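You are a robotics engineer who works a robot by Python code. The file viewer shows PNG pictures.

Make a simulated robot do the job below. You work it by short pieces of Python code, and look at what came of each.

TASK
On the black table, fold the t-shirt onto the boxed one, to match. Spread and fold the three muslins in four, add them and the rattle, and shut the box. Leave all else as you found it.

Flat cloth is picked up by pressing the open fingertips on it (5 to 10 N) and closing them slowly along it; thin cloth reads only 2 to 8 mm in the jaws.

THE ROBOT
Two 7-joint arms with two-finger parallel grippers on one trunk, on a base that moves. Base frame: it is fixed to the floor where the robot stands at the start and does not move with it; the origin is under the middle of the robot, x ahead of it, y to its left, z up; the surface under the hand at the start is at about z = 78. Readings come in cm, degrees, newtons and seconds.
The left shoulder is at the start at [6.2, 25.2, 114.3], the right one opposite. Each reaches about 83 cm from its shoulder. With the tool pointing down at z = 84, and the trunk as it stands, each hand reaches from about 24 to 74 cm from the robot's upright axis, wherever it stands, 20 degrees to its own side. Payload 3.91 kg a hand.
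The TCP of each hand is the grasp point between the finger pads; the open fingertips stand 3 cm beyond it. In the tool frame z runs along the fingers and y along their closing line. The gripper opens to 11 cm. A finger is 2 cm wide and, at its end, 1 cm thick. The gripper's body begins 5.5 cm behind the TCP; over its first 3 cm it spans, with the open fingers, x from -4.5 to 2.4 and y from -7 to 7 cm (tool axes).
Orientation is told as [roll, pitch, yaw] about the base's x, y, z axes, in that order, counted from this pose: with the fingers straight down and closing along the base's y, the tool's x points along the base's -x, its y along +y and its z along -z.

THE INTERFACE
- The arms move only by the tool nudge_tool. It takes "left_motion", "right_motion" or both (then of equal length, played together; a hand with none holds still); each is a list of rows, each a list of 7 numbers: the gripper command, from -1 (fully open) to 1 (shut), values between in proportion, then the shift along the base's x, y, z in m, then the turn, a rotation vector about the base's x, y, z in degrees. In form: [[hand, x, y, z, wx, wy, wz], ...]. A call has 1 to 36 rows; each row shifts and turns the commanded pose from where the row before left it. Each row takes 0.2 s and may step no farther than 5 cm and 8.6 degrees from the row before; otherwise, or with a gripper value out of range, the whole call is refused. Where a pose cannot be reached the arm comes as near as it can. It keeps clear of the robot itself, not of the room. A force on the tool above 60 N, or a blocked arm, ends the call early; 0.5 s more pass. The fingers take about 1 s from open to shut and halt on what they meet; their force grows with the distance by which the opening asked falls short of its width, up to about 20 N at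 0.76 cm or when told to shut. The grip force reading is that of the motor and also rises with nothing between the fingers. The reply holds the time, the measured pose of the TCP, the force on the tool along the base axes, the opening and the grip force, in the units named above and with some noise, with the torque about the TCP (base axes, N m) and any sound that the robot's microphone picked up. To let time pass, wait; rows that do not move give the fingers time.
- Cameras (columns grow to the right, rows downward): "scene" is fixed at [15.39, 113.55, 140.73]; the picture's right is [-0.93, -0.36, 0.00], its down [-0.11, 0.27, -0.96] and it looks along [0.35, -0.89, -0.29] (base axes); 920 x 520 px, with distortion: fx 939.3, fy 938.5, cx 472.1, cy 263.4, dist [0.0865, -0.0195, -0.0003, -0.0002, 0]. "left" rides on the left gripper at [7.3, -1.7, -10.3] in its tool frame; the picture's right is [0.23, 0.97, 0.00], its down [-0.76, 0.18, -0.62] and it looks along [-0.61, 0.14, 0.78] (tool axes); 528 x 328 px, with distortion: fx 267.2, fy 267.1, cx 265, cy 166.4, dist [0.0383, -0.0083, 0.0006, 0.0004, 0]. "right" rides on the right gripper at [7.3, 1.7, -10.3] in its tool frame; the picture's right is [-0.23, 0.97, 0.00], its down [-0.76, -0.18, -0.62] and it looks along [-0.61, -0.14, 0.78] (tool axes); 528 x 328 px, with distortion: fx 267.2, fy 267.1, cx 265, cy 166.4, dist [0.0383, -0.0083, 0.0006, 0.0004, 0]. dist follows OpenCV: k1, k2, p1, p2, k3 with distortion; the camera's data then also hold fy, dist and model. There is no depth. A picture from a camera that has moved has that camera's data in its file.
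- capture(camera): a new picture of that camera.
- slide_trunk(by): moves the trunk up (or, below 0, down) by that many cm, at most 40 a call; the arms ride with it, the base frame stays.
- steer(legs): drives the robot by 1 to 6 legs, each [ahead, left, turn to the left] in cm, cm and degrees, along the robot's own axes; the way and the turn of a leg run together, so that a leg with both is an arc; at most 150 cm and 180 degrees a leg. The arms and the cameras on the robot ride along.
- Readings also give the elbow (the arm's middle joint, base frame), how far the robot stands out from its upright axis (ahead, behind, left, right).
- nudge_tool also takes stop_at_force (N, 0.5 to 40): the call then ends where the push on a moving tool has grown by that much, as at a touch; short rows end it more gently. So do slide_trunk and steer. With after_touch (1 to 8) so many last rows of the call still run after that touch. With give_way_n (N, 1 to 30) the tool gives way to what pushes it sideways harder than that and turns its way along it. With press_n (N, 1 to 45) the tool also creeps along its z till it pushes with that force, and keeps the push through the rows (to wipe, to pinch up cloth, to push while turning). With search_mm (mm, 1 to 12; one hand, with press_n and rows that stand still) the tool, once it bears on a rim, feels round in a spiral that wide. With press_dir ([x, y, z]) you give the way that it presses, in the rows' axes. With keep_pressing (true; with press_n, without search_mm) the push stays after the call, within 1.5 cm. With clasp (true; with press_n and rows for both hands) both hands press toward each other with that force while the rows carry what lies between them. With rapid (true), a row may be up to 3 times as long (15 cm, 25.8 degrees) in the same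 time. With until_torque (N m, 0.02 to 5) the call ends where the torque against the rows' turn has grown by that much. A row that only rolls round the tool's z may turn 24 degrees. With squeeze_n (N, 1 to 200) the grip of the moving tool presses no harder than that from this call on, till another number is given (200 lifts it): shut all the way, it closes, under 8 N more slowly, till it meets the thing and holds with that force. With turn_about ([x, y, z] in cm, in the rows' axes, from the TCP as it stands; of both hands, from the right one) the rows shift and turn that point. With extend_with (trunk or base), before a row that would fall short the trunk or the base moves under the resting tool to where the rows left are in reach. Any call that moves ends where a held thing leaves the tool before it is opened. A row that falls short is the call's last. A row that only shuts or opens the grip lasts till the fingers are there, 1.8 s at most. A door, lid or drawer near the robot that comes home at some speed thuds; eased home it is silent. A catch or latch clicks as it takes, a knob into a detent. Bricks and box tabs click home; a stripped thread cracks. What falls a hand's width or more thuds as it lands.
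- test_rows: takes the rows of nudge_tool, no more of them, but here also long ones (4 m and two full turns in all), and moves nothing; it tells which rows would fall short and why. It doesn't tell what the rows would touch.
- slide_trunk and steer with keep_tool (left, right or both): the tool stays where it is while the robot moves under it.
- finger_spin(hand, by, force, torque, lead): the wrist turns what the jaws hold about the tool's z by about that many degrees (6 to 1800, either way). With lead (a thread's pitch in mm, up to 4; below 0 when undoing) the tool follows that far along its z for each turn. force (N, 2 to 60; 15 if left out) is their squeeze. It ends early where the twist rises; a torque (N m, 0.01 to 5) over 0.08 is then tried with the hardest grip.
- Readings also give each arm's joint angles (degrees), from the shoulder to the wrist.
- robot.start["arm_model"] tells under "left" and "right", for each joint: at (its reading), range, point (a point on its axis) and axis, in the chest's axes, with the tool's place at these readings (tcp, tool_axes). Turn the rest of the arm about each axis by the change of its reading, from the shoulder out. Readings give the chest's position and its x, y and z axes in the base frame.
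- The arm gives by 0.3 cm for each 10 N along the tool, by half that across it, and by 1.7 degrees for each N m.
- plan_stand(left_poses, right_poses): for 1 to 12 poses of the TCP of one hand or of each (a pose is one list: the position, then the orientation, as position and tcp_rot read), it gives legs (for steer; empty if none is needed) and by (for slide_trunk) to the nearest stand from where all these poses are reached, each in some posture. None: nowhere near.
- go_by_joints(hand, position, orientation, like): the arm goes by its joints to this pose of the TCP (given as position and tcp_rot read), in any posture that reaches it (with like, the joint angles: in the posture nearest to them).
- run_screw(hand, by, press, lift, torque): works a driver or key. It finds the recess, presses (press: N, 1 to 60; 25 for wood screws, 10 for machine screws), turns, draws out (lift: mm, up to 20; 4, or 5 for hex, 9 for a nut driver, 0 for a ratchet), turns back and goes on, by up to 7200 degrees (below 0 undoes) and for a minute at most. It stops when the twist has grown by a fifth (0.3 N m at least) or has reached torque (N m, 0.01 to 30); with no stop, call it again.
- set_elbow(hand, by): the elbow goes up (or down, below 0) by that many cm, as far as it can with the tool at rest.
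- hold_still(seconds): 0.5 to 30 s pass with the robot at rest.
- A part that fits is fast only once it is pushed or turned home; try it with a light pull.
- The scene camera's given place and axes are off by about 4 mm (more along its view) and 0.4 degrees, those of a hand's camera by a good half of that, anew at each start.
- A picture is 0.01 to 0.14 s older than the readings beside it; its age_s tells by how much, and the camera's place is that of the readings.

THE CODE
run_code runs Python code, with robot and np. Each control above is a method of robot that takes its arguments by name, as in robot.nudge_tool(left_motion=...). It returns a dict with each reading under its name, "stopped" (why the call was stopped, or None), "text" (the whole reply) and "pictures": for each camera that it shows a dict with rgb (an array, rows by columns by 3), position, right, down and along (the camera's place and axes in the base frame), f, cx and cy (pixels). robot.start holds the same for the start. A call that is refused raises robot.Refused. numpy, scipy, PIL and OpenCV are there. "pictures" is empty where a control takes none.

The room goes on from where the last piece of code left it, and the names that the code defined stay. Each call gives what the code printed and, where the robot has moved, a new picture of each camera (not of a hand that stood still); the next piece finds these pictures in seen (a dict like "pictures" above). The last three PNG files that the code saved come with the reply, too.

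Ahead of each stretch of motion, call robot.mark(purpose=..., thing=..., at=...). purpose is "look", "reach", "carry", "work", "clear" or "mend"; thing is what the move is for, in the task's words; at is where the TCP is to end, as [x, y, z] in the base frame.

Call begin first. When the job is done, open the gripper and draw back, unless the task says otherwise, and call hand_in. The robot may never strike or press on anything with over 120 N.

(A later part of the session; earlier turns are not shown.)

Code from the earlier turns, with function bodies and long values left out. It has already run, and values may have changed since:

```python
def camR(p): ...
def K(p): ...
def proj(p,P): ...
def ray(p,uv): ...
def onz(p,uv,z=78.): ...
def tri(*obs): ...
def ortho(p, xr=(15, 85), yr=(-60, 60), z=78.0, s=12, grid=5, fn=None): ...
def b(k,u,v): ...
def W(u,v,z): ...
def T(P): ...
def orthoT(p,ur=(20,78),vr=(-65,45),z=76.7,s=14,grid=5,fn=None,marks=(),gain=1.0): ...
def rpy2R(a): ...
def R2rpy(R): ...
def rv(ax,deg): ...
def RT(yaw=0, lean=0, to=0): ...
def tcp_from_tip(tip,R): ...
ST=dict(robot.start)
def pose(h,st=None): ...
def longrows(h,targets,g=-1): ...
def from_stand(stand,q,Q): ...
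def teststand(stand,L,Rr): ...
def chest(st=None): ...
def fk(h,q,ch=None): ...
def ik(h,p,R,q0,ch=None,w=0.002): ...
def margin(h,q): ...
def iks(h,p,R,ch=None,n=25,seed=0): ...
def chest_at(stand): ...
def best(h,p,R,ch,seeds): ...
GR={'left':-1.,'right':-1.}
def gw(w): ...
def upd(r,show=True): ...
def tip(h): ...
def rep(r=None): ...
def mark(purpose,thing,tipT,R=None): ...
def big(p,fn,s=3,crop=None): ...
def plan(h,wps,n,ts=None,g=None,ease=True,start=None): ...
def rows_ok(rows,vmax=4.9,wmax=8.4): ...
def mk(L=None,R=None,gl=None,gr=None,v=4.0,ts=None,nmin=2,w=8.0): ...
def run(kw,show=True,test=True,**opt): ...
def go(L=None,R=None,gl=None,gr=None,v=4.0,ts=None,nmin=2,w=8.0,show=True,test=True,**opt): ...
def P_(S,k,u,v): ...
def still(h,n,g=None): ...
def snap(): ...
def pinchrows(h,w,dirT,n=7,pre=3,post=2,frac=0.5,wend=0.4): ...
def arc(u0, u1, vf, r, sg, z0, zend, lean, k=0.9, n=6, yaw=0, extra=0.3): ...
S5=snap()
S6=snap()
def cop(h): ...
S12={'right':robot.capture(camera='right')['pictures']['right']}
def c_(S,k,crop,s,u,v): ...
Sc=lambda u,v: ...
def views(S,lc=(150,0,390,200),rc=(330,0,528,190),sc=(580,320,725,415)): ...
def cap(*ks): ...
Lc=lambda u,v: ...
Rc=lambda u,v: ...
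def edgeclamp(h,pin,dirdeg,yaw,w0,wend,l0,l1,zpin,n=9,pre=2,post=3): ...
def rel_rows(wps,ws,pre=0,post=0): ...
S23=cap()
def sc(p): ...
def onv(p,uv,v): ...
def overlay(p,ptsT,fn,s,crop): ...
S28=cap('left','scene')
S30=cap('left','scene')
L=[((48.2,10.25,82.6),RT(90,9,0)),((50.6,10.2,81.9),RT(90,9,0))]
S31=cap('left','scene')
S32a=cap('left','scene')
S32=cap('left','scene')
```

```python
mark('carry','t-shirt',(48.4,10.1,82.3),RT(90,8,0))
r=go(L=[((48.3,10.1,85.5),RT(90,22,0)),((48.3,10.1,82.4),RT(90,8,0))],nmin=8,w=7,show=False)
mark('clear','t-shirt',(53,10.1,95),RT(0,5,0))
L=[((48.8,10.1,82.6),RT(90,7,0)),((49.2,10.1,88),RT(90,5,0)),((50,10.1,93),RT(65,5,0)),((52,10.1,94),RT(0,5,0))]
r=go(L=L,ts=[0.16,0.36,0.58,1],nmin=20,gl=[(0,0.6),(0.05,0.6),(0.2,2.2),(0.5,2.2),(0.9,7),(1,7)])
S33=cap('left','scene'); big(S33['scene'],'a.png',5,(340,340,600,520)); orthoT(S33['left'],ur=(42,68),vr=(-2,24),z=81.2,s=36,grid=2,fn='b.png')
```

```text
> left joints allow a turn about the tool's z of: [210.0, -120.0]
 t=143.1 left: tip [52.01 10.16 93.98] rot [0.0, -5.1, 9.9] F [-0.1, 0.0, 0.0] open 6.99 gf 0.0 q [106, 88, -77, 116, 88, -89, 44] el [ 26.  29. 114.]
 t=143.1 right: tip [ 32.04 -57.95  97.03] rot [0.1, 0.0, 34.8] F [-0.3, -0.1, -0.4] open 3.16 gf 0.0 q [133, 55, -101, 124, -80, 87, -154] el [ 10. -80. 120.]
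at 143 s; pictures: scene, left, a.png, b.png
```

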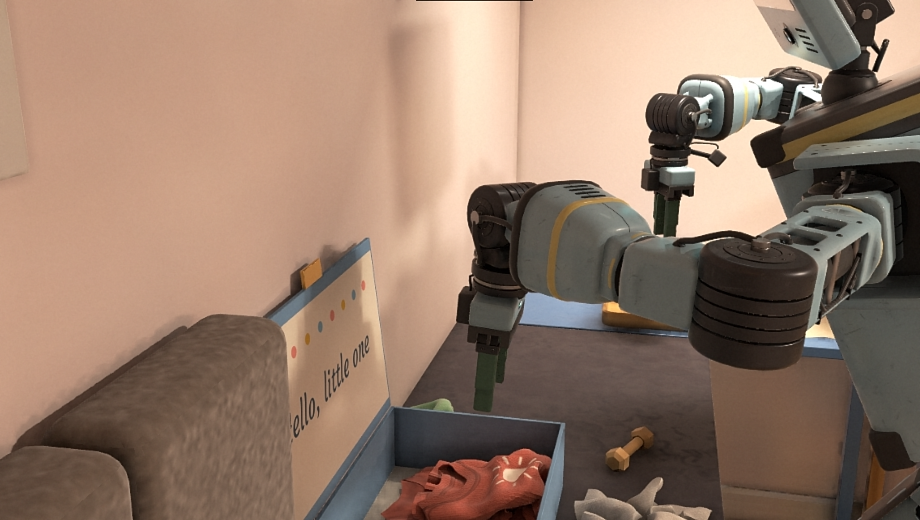

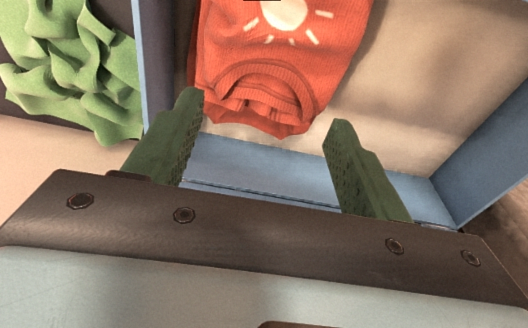

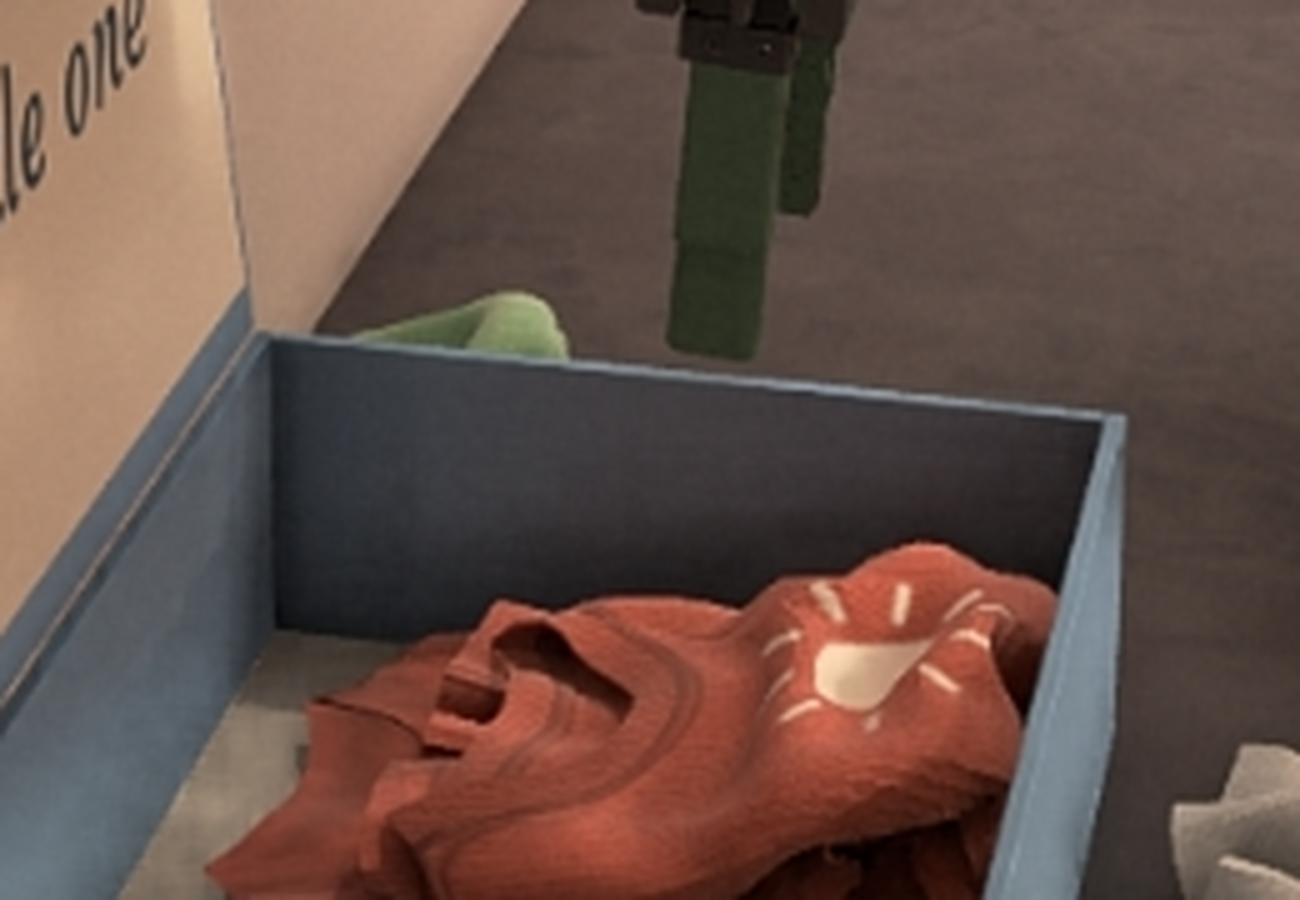

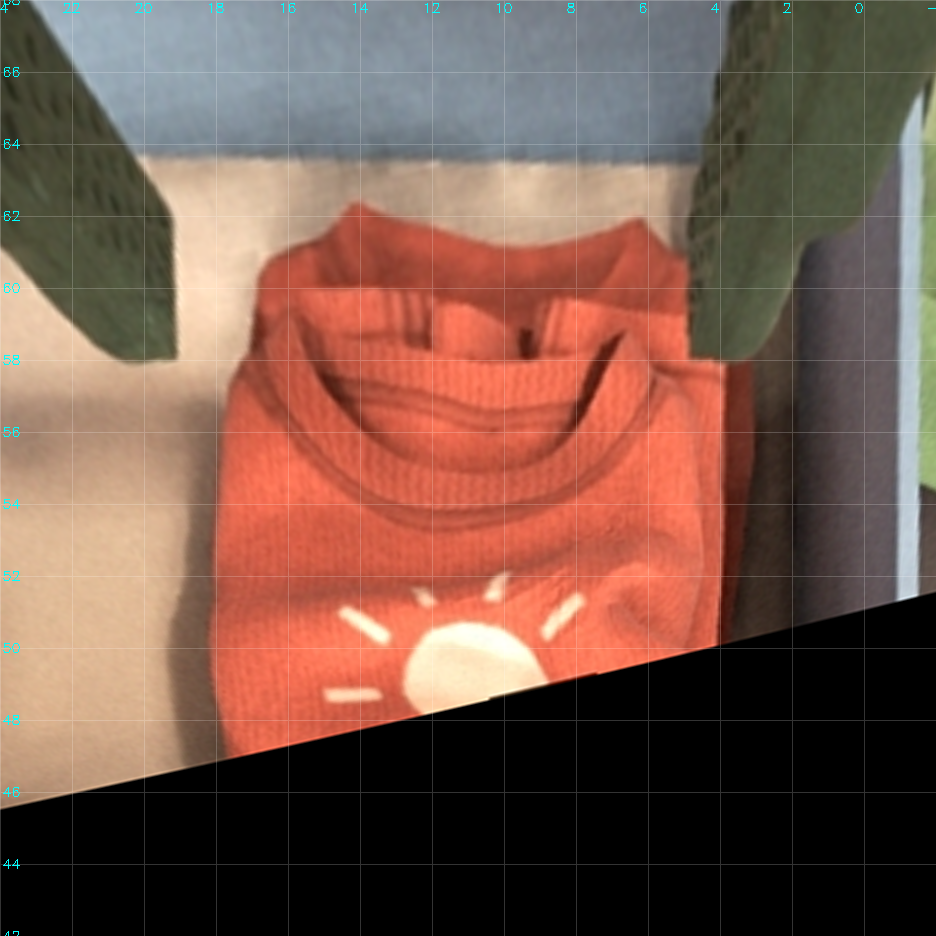

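```python
mark('work','t-shirt',(59,10.2,80.6),RT(0))
r=go(L=[((54.6,10.9,86),RT(0,1,0)),((54.8,10.9,81.5),RT(0))],gl=8.2,v=3)
def shiftrows(h,dT,n,g=None):
    d=W(*dT)/100/n; return [[GR[h] if g is None else gw(g)]+[float(x) for x in d]+[0,0,0] for _ in range(n)]
r=run(dict(left_motion=still('left',5)),press_n=4,test=False); print(cop('left'))
r=run(dict(left_motion=shiftrows('left',(2.2,-0.4,0),7)),press_n=3,test=False); print(cop('left'))
S34=cap('left','scene'); big(S34['scene'],'a.png',5,(340,340,600,520)); orthoT(S34['left'],ur=(46,68),vr=(-2,24),z=80.5,s=36,grid=2,fn='b.png')
```

```text
> left joints allow a turn about the tool's z of: [210.0, -130.0]
 t=144.9 left: tip [54.75 10.89 81.47] rot [0.0, -0.1, 10.0] F [-0.3, 0.1, 0.4] open 8.18 gf 0.0 q [93, 80, -82, 101, 83, -76, 39] el [ 30.  27. 111.]
 t=144.9 right: tip [ 32.04 -57.95  97.03] rot [0.1, 0.0, 34.8] F [-0.3, 0.0, -0.3] open 3.16 gf 0.1 q [133, 55, -101, 124, -80, 87, -154] el [ 10. -80. 120.]
  > left joints allow a turn about the tool's z of: [210.0, -130.0]
 t=146.4 left: tip [54.82 10.9  81.1 ] rot [0.0, -0.1, 10.0] F [-0.7, -0.3, 2.0] open 8.18 gf 0.1 q [93, 80, -83, 101, 83, -75, 39] el [ 30.  27. 111.]
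 t=146.4 right: tip [ 32.03 -57.96  97.02] rot [0.1, 0.0, 34.8] F [-0.4, -0.1, -0.4] open 3.16 gf 0.1 q [133, 55, -101, 124, -80, 87, -154] el [ 10. -80. 120.]
(array([0.21, 0.93]), array([-0.7, -0.2,  2. ]), array([ 1.9, -0.4,  1. ]))
  > left joints allow a turn about the tool's z of: [210.0, -130.0]
 t=148.1 left: tip [56.94 10.52 80.96] rot [0.0, 0.0, 10.0] F [-2.1, 0.0, 2.2] open 8.19 gf 0.1 q [93, 76, -82, 96, 83, -76, 37] el [ 31.  26. 111.]
 t=148.1 right: tip [ 32.02 -57.96  97.03] rot [0.1, 0.0, 34.8] F [-0.3, -0.1, -0.4] open 3.16 gf 0.0 q [133, 55, -101, 124, -80, 87, -154] el [ 10. -80. 120.]
(array([ 3.35, -0.13]), array([-2.1,  0.4,  2.2]), array([-0.3, -7.4,  2. ]))
at 148 s; pictures: scene, left, a.png, b.png
```

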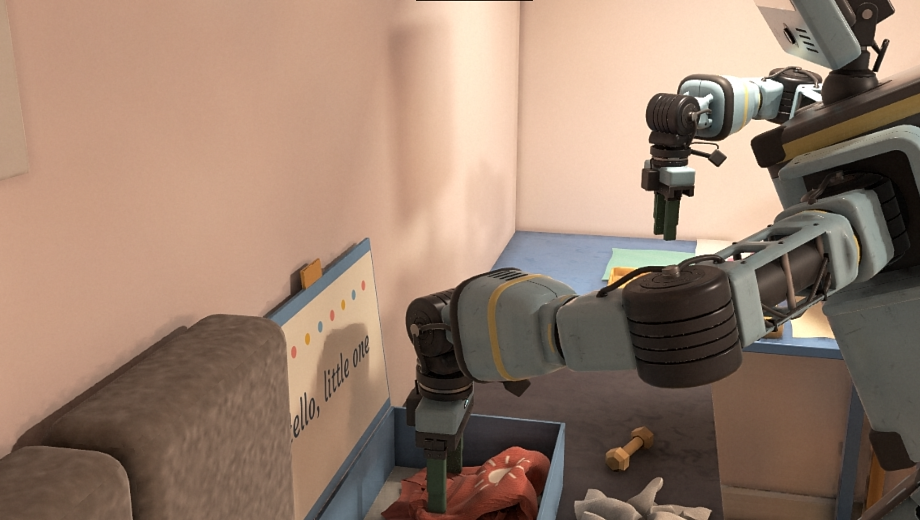

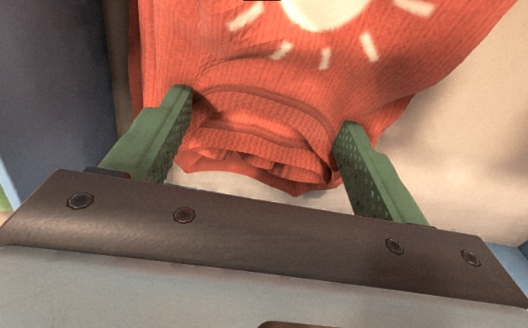

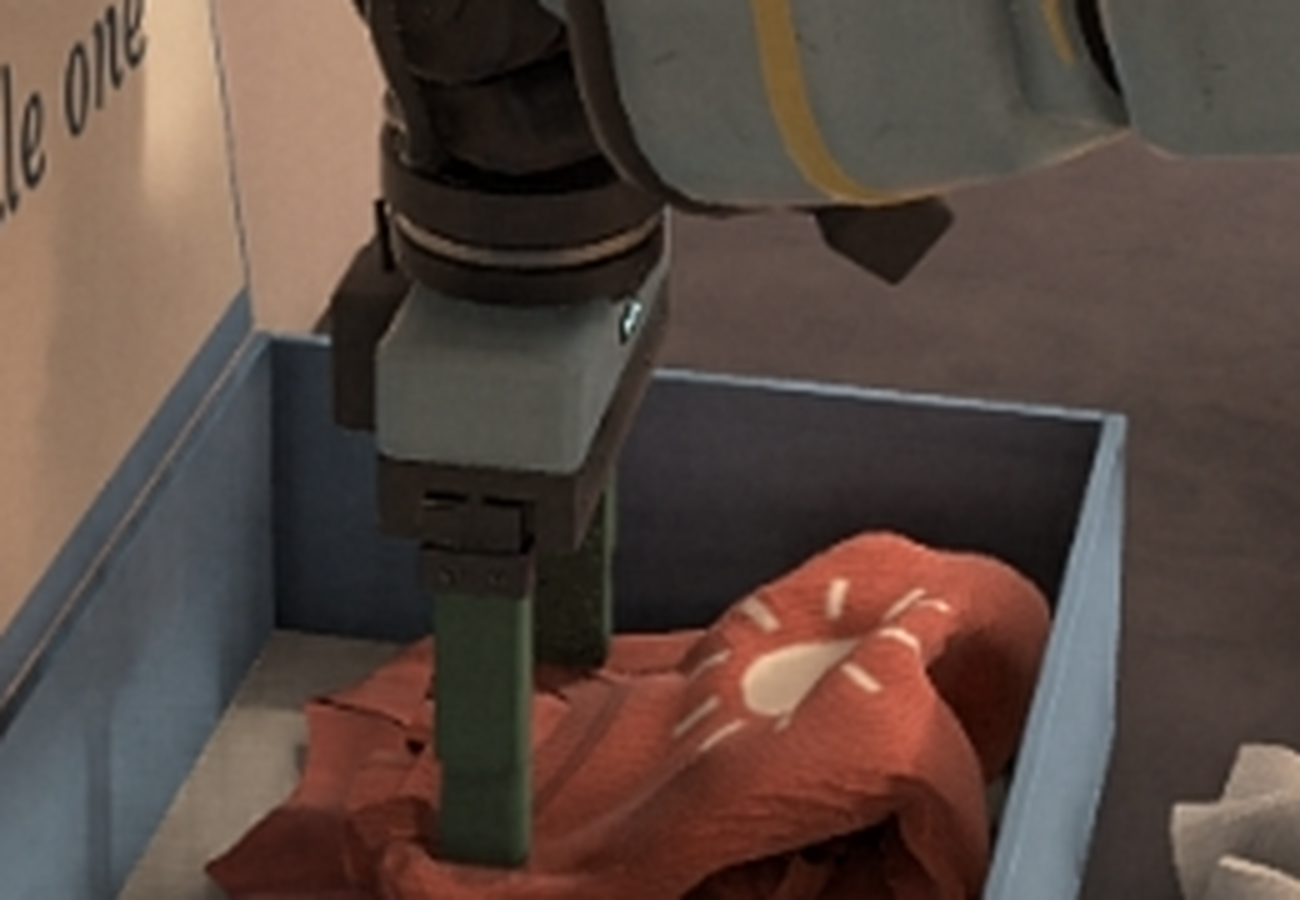

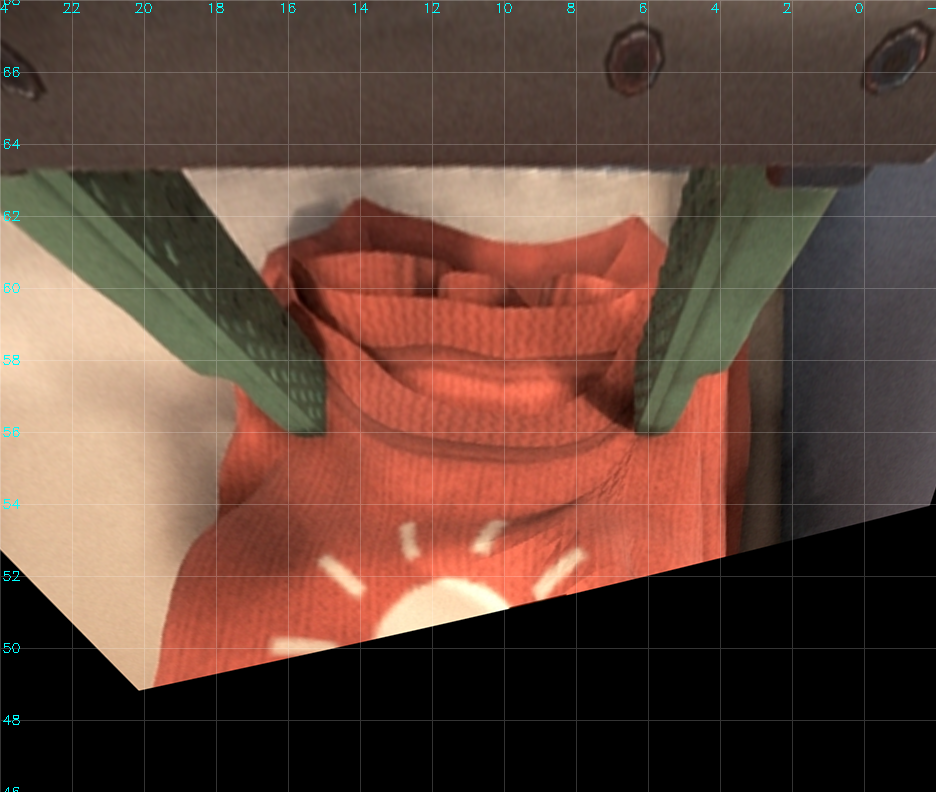

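```python
r=run(dict(left_motion=shiftrows('left',(2.8,-0.4,0),9)),press_n=3,test=False)
t=tip('left')
mark('clear','t-shirt',(50,10,95),RT(0))
r=go(L=[((t[0]-0.3,t[1],85),RT(0)),((55,10,92),RT(0)),((48,10,95),RT(0))],v=3.5)
S35=cap('left','scene'); big(S35['scene'],'a.png',5,(340,340,600,520)); orthoT(S35['left'],ur=(42,68),vr=(-2,24),z=81.2,s=36,grid=2,fn='b.png')
```

```text
> left joints allow a turn about the tool's z of: [200.0, -130.0]
 t=150.4 left: tip [59.72 10.13 80.84] rot [0.1, 0.0, 10.0] F [-1.9, -0.3, 2.4] open 8.19 gf 0.0 q [94, 72, -81, 89, 83, -78, 34] el [ 33.  24. 110.]
 t=150.4 right: tip [ 32.01 -57.95  97.03] rot [0.1, 0.0, 34.8] F [-0.4, -0.1, -0.3] open 3.16 gf 0.0 q [133, 55, -101, 124, -80, 87, -154] el [ 10. -80. 120.]
  > left joints allow a turn about the tool's z of: [210.0, -120.0]
 t=152.6 left: tip [47.98  9.96 94.89] rot [-0.1, -0.3, 10.2] F [-0.3, -0.2, 0.0] open 8.19 gf 0.0 q [101, 91, -70, 120, 92, -93, 46] el [ 24.  30. 115.]
 t=152.6 right: tip [ 32.04 -57.95  97.02] rot [0.1, 0.0, 34.8] F [-0.4, -0.1, -0.4] open 3.16 gf 0.2 q [133, 55, -101, 124, -80, 87, -154] el [ 10. -80. 120.]
at 153 s; pictures: scene, left, a.png, b.png
```

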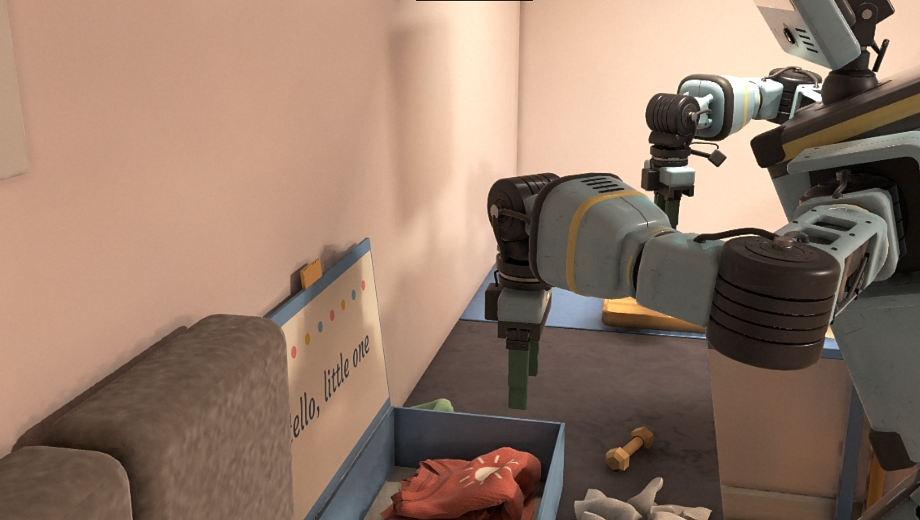

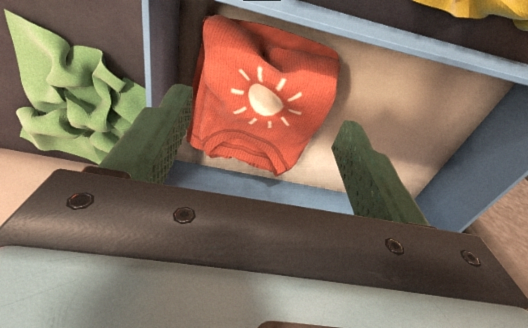

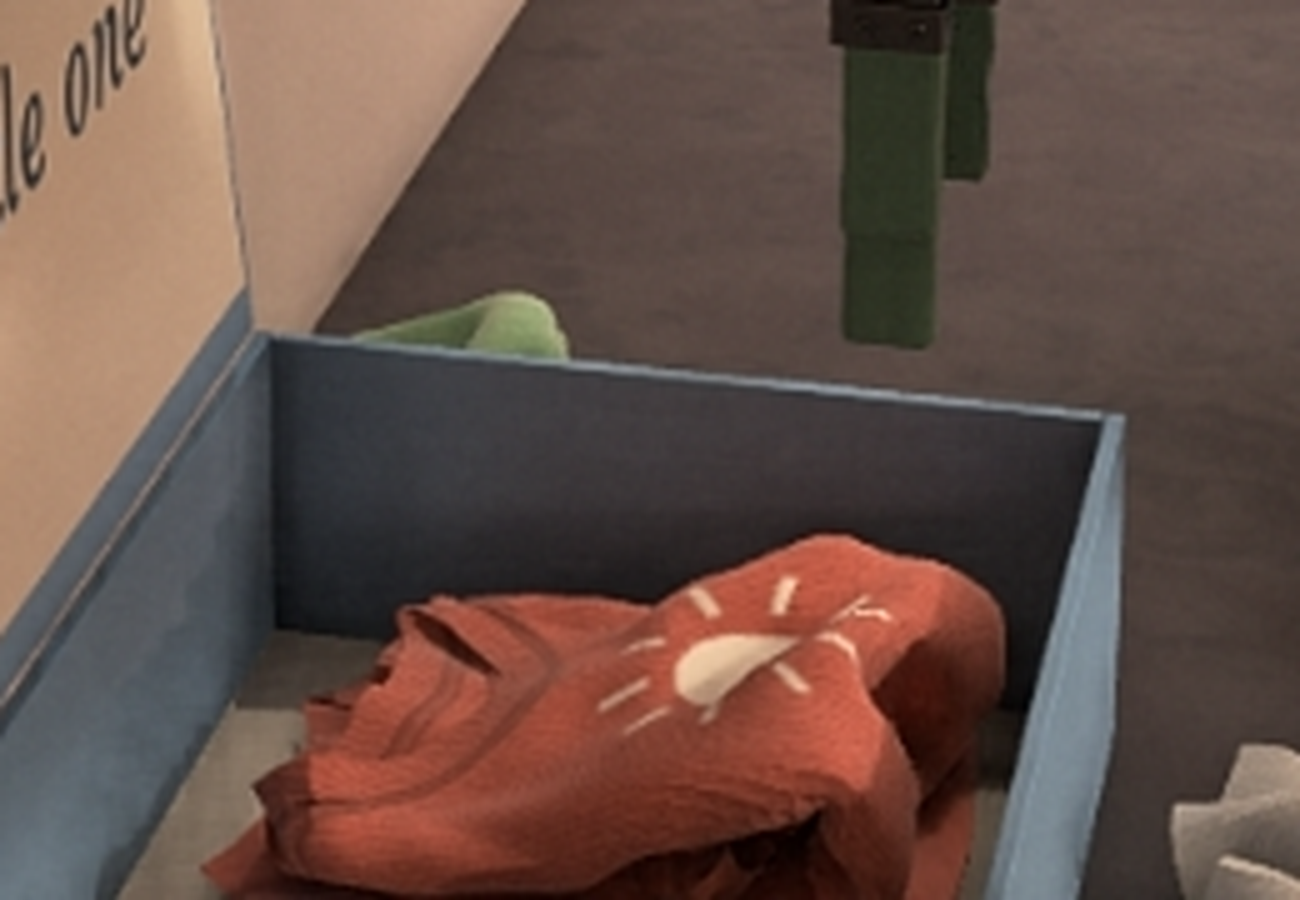

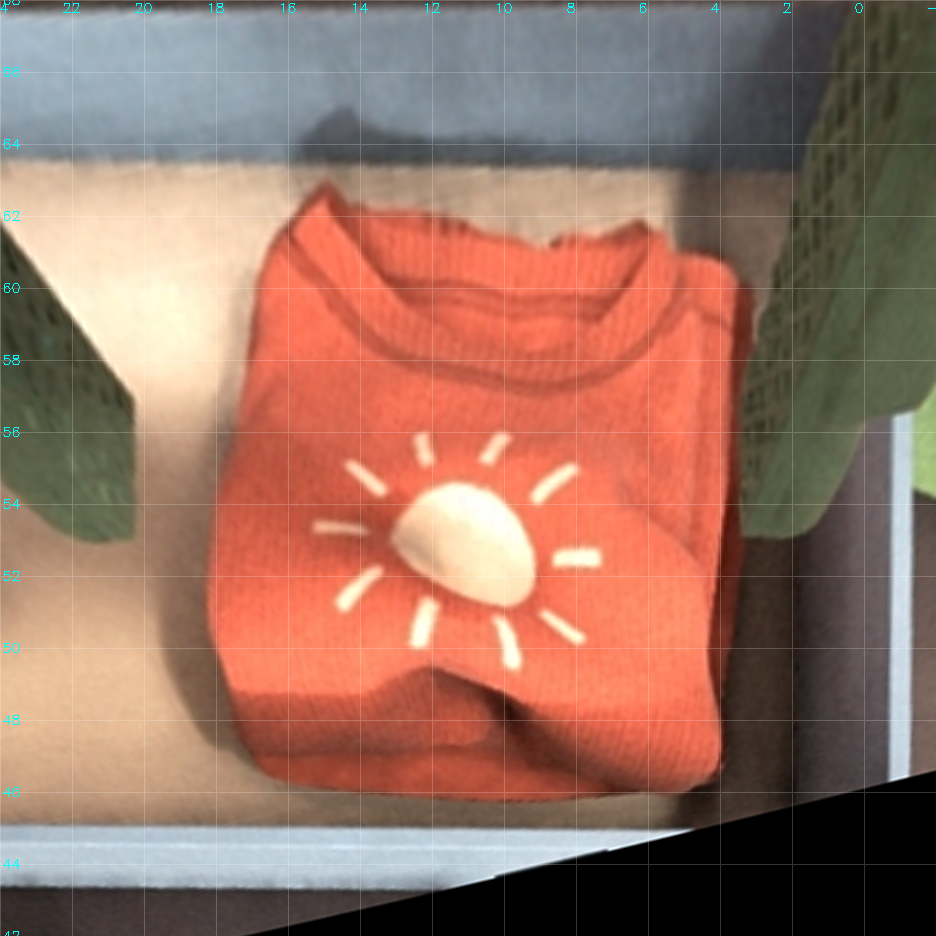

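```python
print(T(tri((S35['left'],(264,99)),(sc(S35['scene']),(340+725/5,340+665/5)))[0]), T(tri((S35['left'],(261,74)),(sc(S35['scene']),(340+868/5,340+613/5)))[0]))
mark('work','t-shirt',(50,10.6,81.5),RT(0))
r=go(L=[((50.8,10.6,87),RT(0)),((50.4,10.6,84.5),RT(0)),((49.8,10.6,82.0),RT(0))],gl=6.0,v=2.5,show=False)
r=run(dict(left_motion=still('left',5)+[[gw(6+0.5*i),0,0,0,0,0,0] for i in range(1,4)]),press_n=4,test=False)
S36a=cap('left','scene'); big(S36a['scene'],'c.png',5,(340,340,600,520))
mark('clear','t-shirt',(46,10,95),RT(0))
r=go(L=[((49.8,10.6,88),RT(0)),((46.5,10,95),RT(0))],v=3.5)
S36=cap('left','scene'); big(S36['scene'],'a.png',5,(340,340,600,520)); orthoT(S36['left'],ur=(42,68),vr=(-2,24),z=81.6,s=36,grid=2,fn='b.png')
```

```text
[51.87998515 10.63875858 84.1227173 ] [48.82863463  9.74903279 85.50948784]
  > left joints allow a turn about the tool's z of: [210.0, -120.0]
 t=156.9 left: tip [49.88 10.63 81.73] rot [0.2, 0.3, 9.7] F [-0.2, -0.1, 2.7] open 7.48 gf 0.0 q [87, 86, -78, 112, 82, -75, 44] el [ 27.  29. 112.]
 t=156.9 right: tip [ 32.03 -57.96  97.03] rot [0.1, 0.0, 34.8] F [-0.3, -0.1, -0.5] open 3.16 gf 0.2 q [133, 55, -101, 124, -80, 87, -154] el [ 10. -80. 120.]
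  > left joints allow a turn about the tool's z of: [210.0, -120.0]
 t=158.6 left: tip [46.49 10.07 94.86] rot [0.1, 0.0, 10.0] F [-0.1, 0.0, 0.0] open 7.53 gf 0.0 q [96, 94, -65, 123, 93, -93, 47] el [ 23.  30. 115.]
 t=158.6 right: tip [ 32.04 -57.94  97.02] rot [0.1, 0.0, 34.8] F [-0.3, -0.1, -0.5] open 3.16 gf 0.0 q [133, 55, -101, 124, -80, 87, -154] el [ 10. -80. 120.]
at 159 s; pictures: scene, left, c.png, a.png, b.png
```

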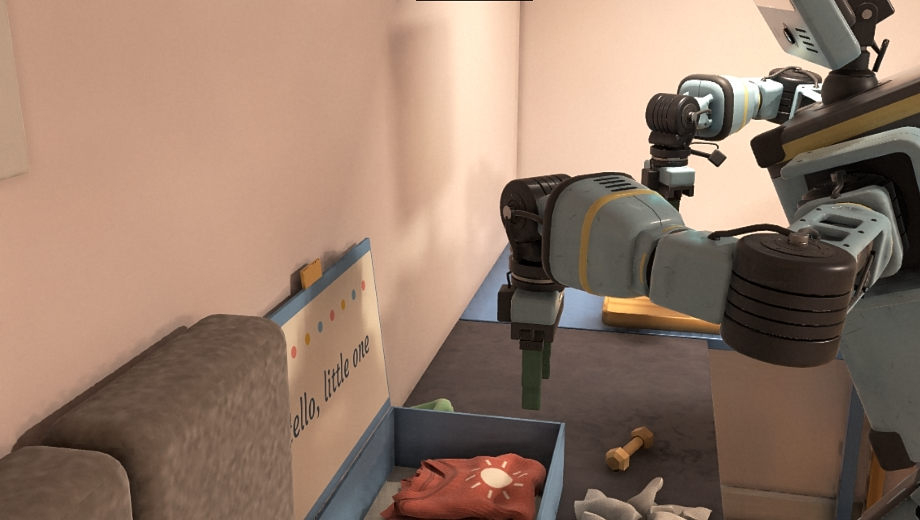

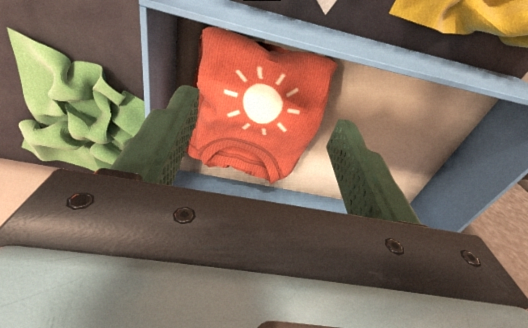

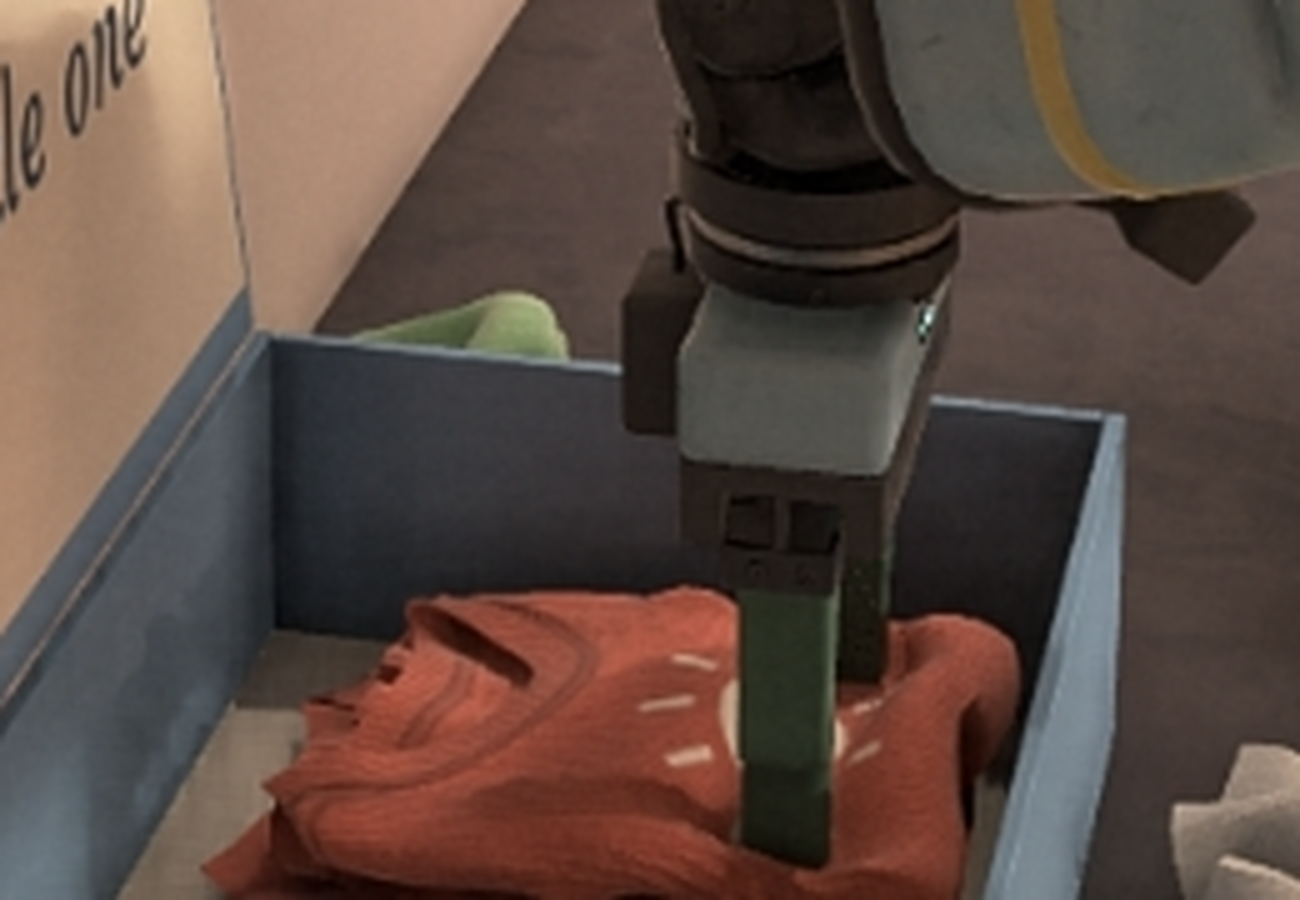

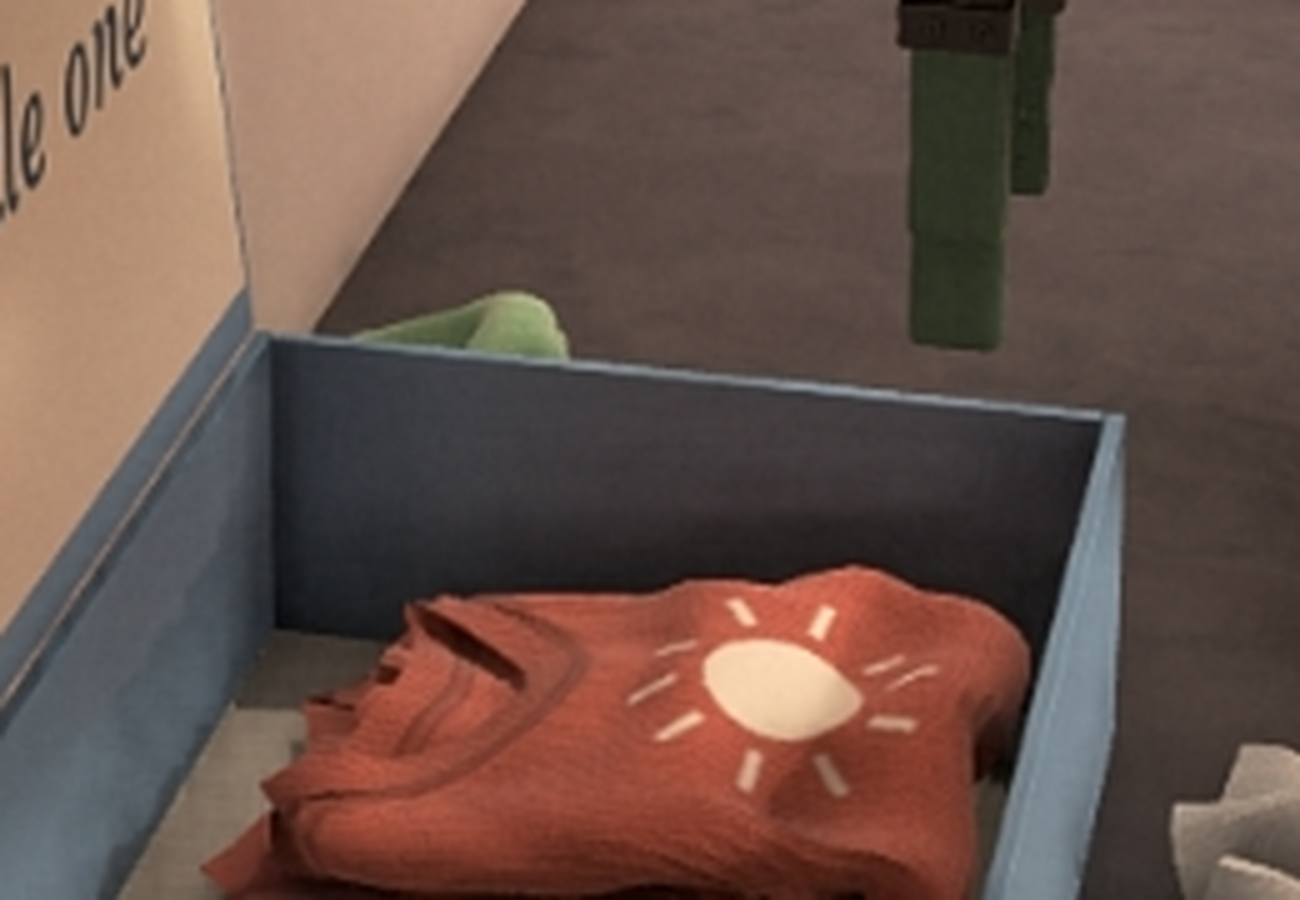

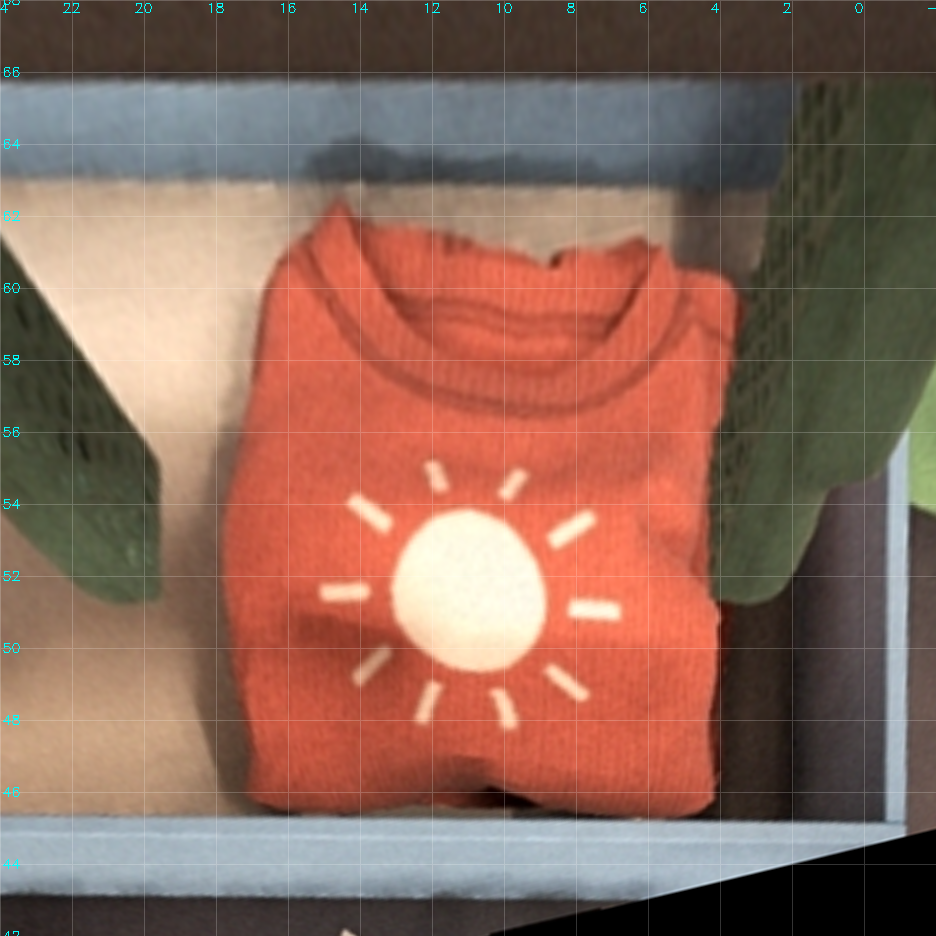

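```python
print('blue leg foot',T(onz(*c_(S23,'left',(60,0),5,268,140),0)).round(1),'orange',T(onz(*c_(S23,'left',(60,0),5,170,100),0)).round(1),'base bit',[T(onz(*c_(S23,'left',(60,0),5,315,8),z)).round(1) for z in (5,15,25)])
print('base bit S12',[T(onz(S12['left'],(15,15),z)).round(1) for z in (5,15,25)])
print('sofa/floor',[T(onz(*c_(S28,'left',(150,0),4,u,v),0)).round(1) for u,v in [(710,318),(1110,345)]])
print('black leg',T(onz(S5['left'],(448,35),0)).round(1), T(onz(S6['right'],(178,8),0)).round(1))
print('robot',ST['robot x, y, heading'],T([*ST['robot x, y, heading'][:2],0]).round(1),ST['stands out'])
orthoT(S35['left'],ur=(46,74),vr=(-24,4),z=78.3,s=32,grid=2,fn='a.png')
big(S12['left'],'b.png',3); big(S28['left'],'c.png',3)
```

```text
blue leg foot [-15.9 -61.8   0. ] orange [-22.3 -60.8   0. ] base bit [array([ -9.7, -51.2,   5. ]), array([ -5.6, -48.9,  15. ]), array([ -1.5, -46.7,  25. ])]
base bit S12 [array([ -6.8, -53.2,   5. ]), array([ -3.4, -50.3,  15. ]), array([  0. , -47.4,  25. ])]
sofa/floor [array([-44.8,  46.1,   0. ]), array([-128.6,   46.3,    0. ])]
black leg [28.  34.5  0. ] [ 27.3 -54.5   0. ]
robot [3.26, -23.18, -7.1] [ -0.8 -23.4   0. ] [47.0, 29.0, 65.0, 58.0]
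at 159 s; pictures: a.png, b.png, c.png
```

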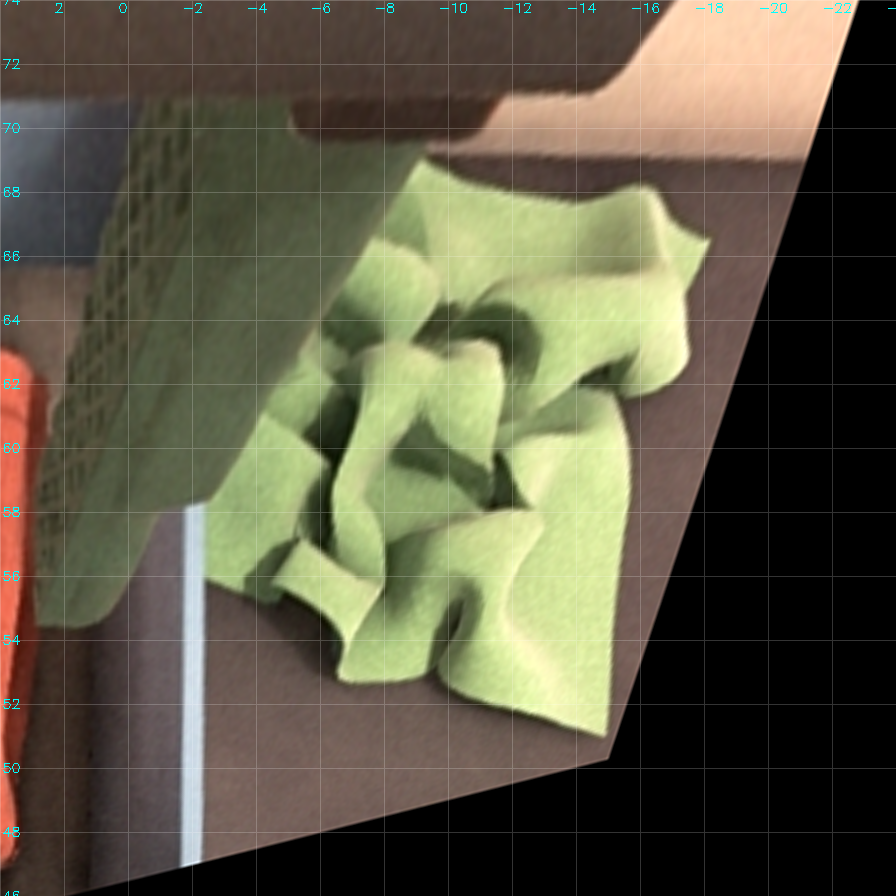

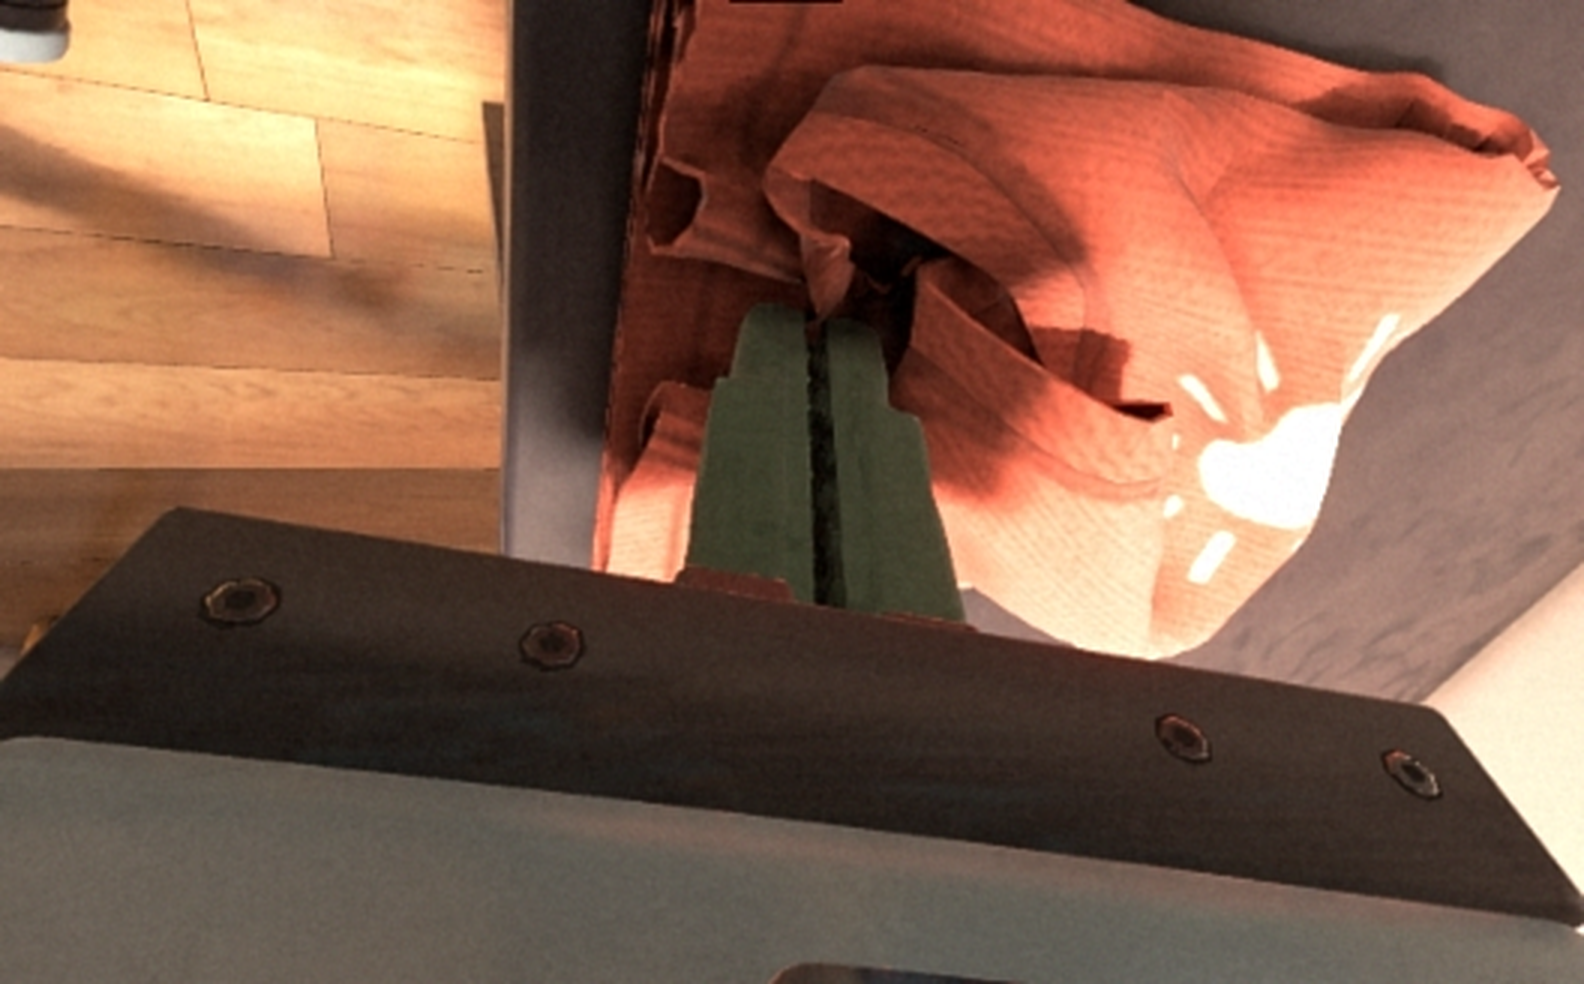

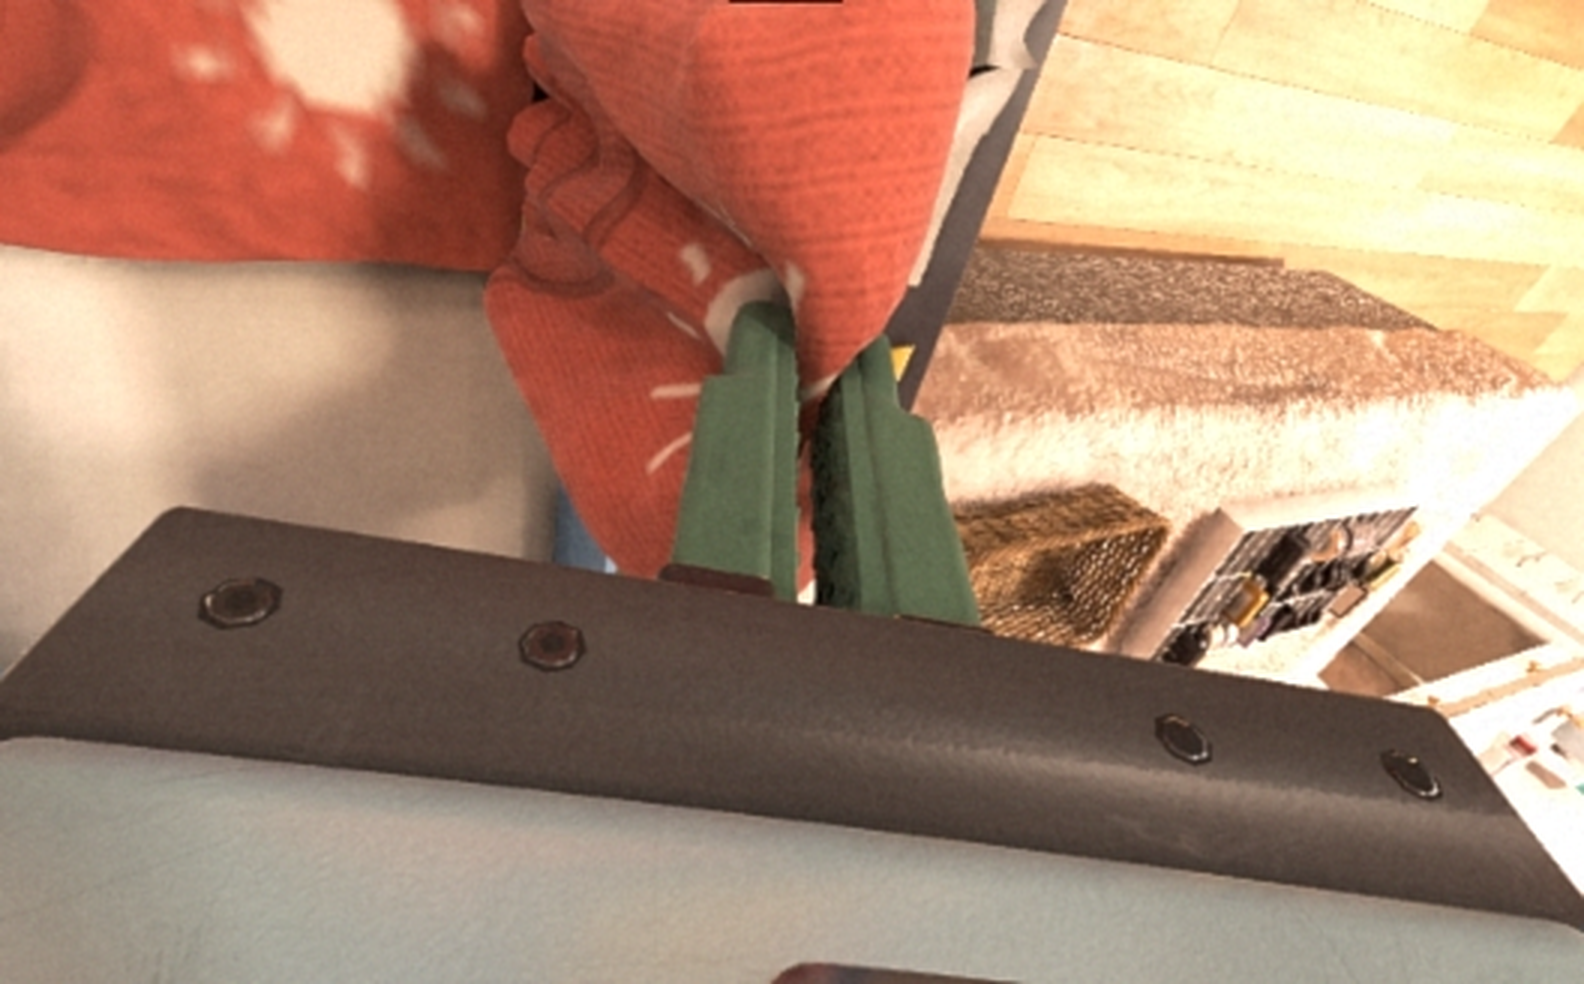

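```python
def az(a): return np.array([np.cos(np.radians(a)),np.sin(np.radians(a)),0.])
mark('reach','green muslin',(53.2,-14.3,77.7),RT(-50))
r=go(L=[((50,-4,94),RT(-25)),((53.2,-14.3,85),RT(-50))],gl=2.6,v=4)
G1=cap('left'); orthoT(G1['left'],ur=(46,66),vr=(-24,-4),z=77.7,s=44,grid=1,fn='a.png')
```

```text
> left joints allow a turn about the tool's z of: [190.0, -150.0]
 t=161.1 left: tip [ 53.22 -14.35  85.  ] rot [-0.2, -0.1, -39.8] F [-0.4, -0.1, 0.0] open 2.62 gf 0.0 q [96, 49, -75, 106, 77, -92, 22] el [ 41.  14. 106.]
 t=161.1 right: tip [ 32.04 -57.94  97.04] rot [0.1, 0.0, 34.8] F [-0.4, -0.1, -0.4] open 3.16 gf 0.0 q [133, 55, -100, 124, -80, 87, -154] el [ 10. -80. 120.]
at 161 s; pictures: scene, left, a.png
```

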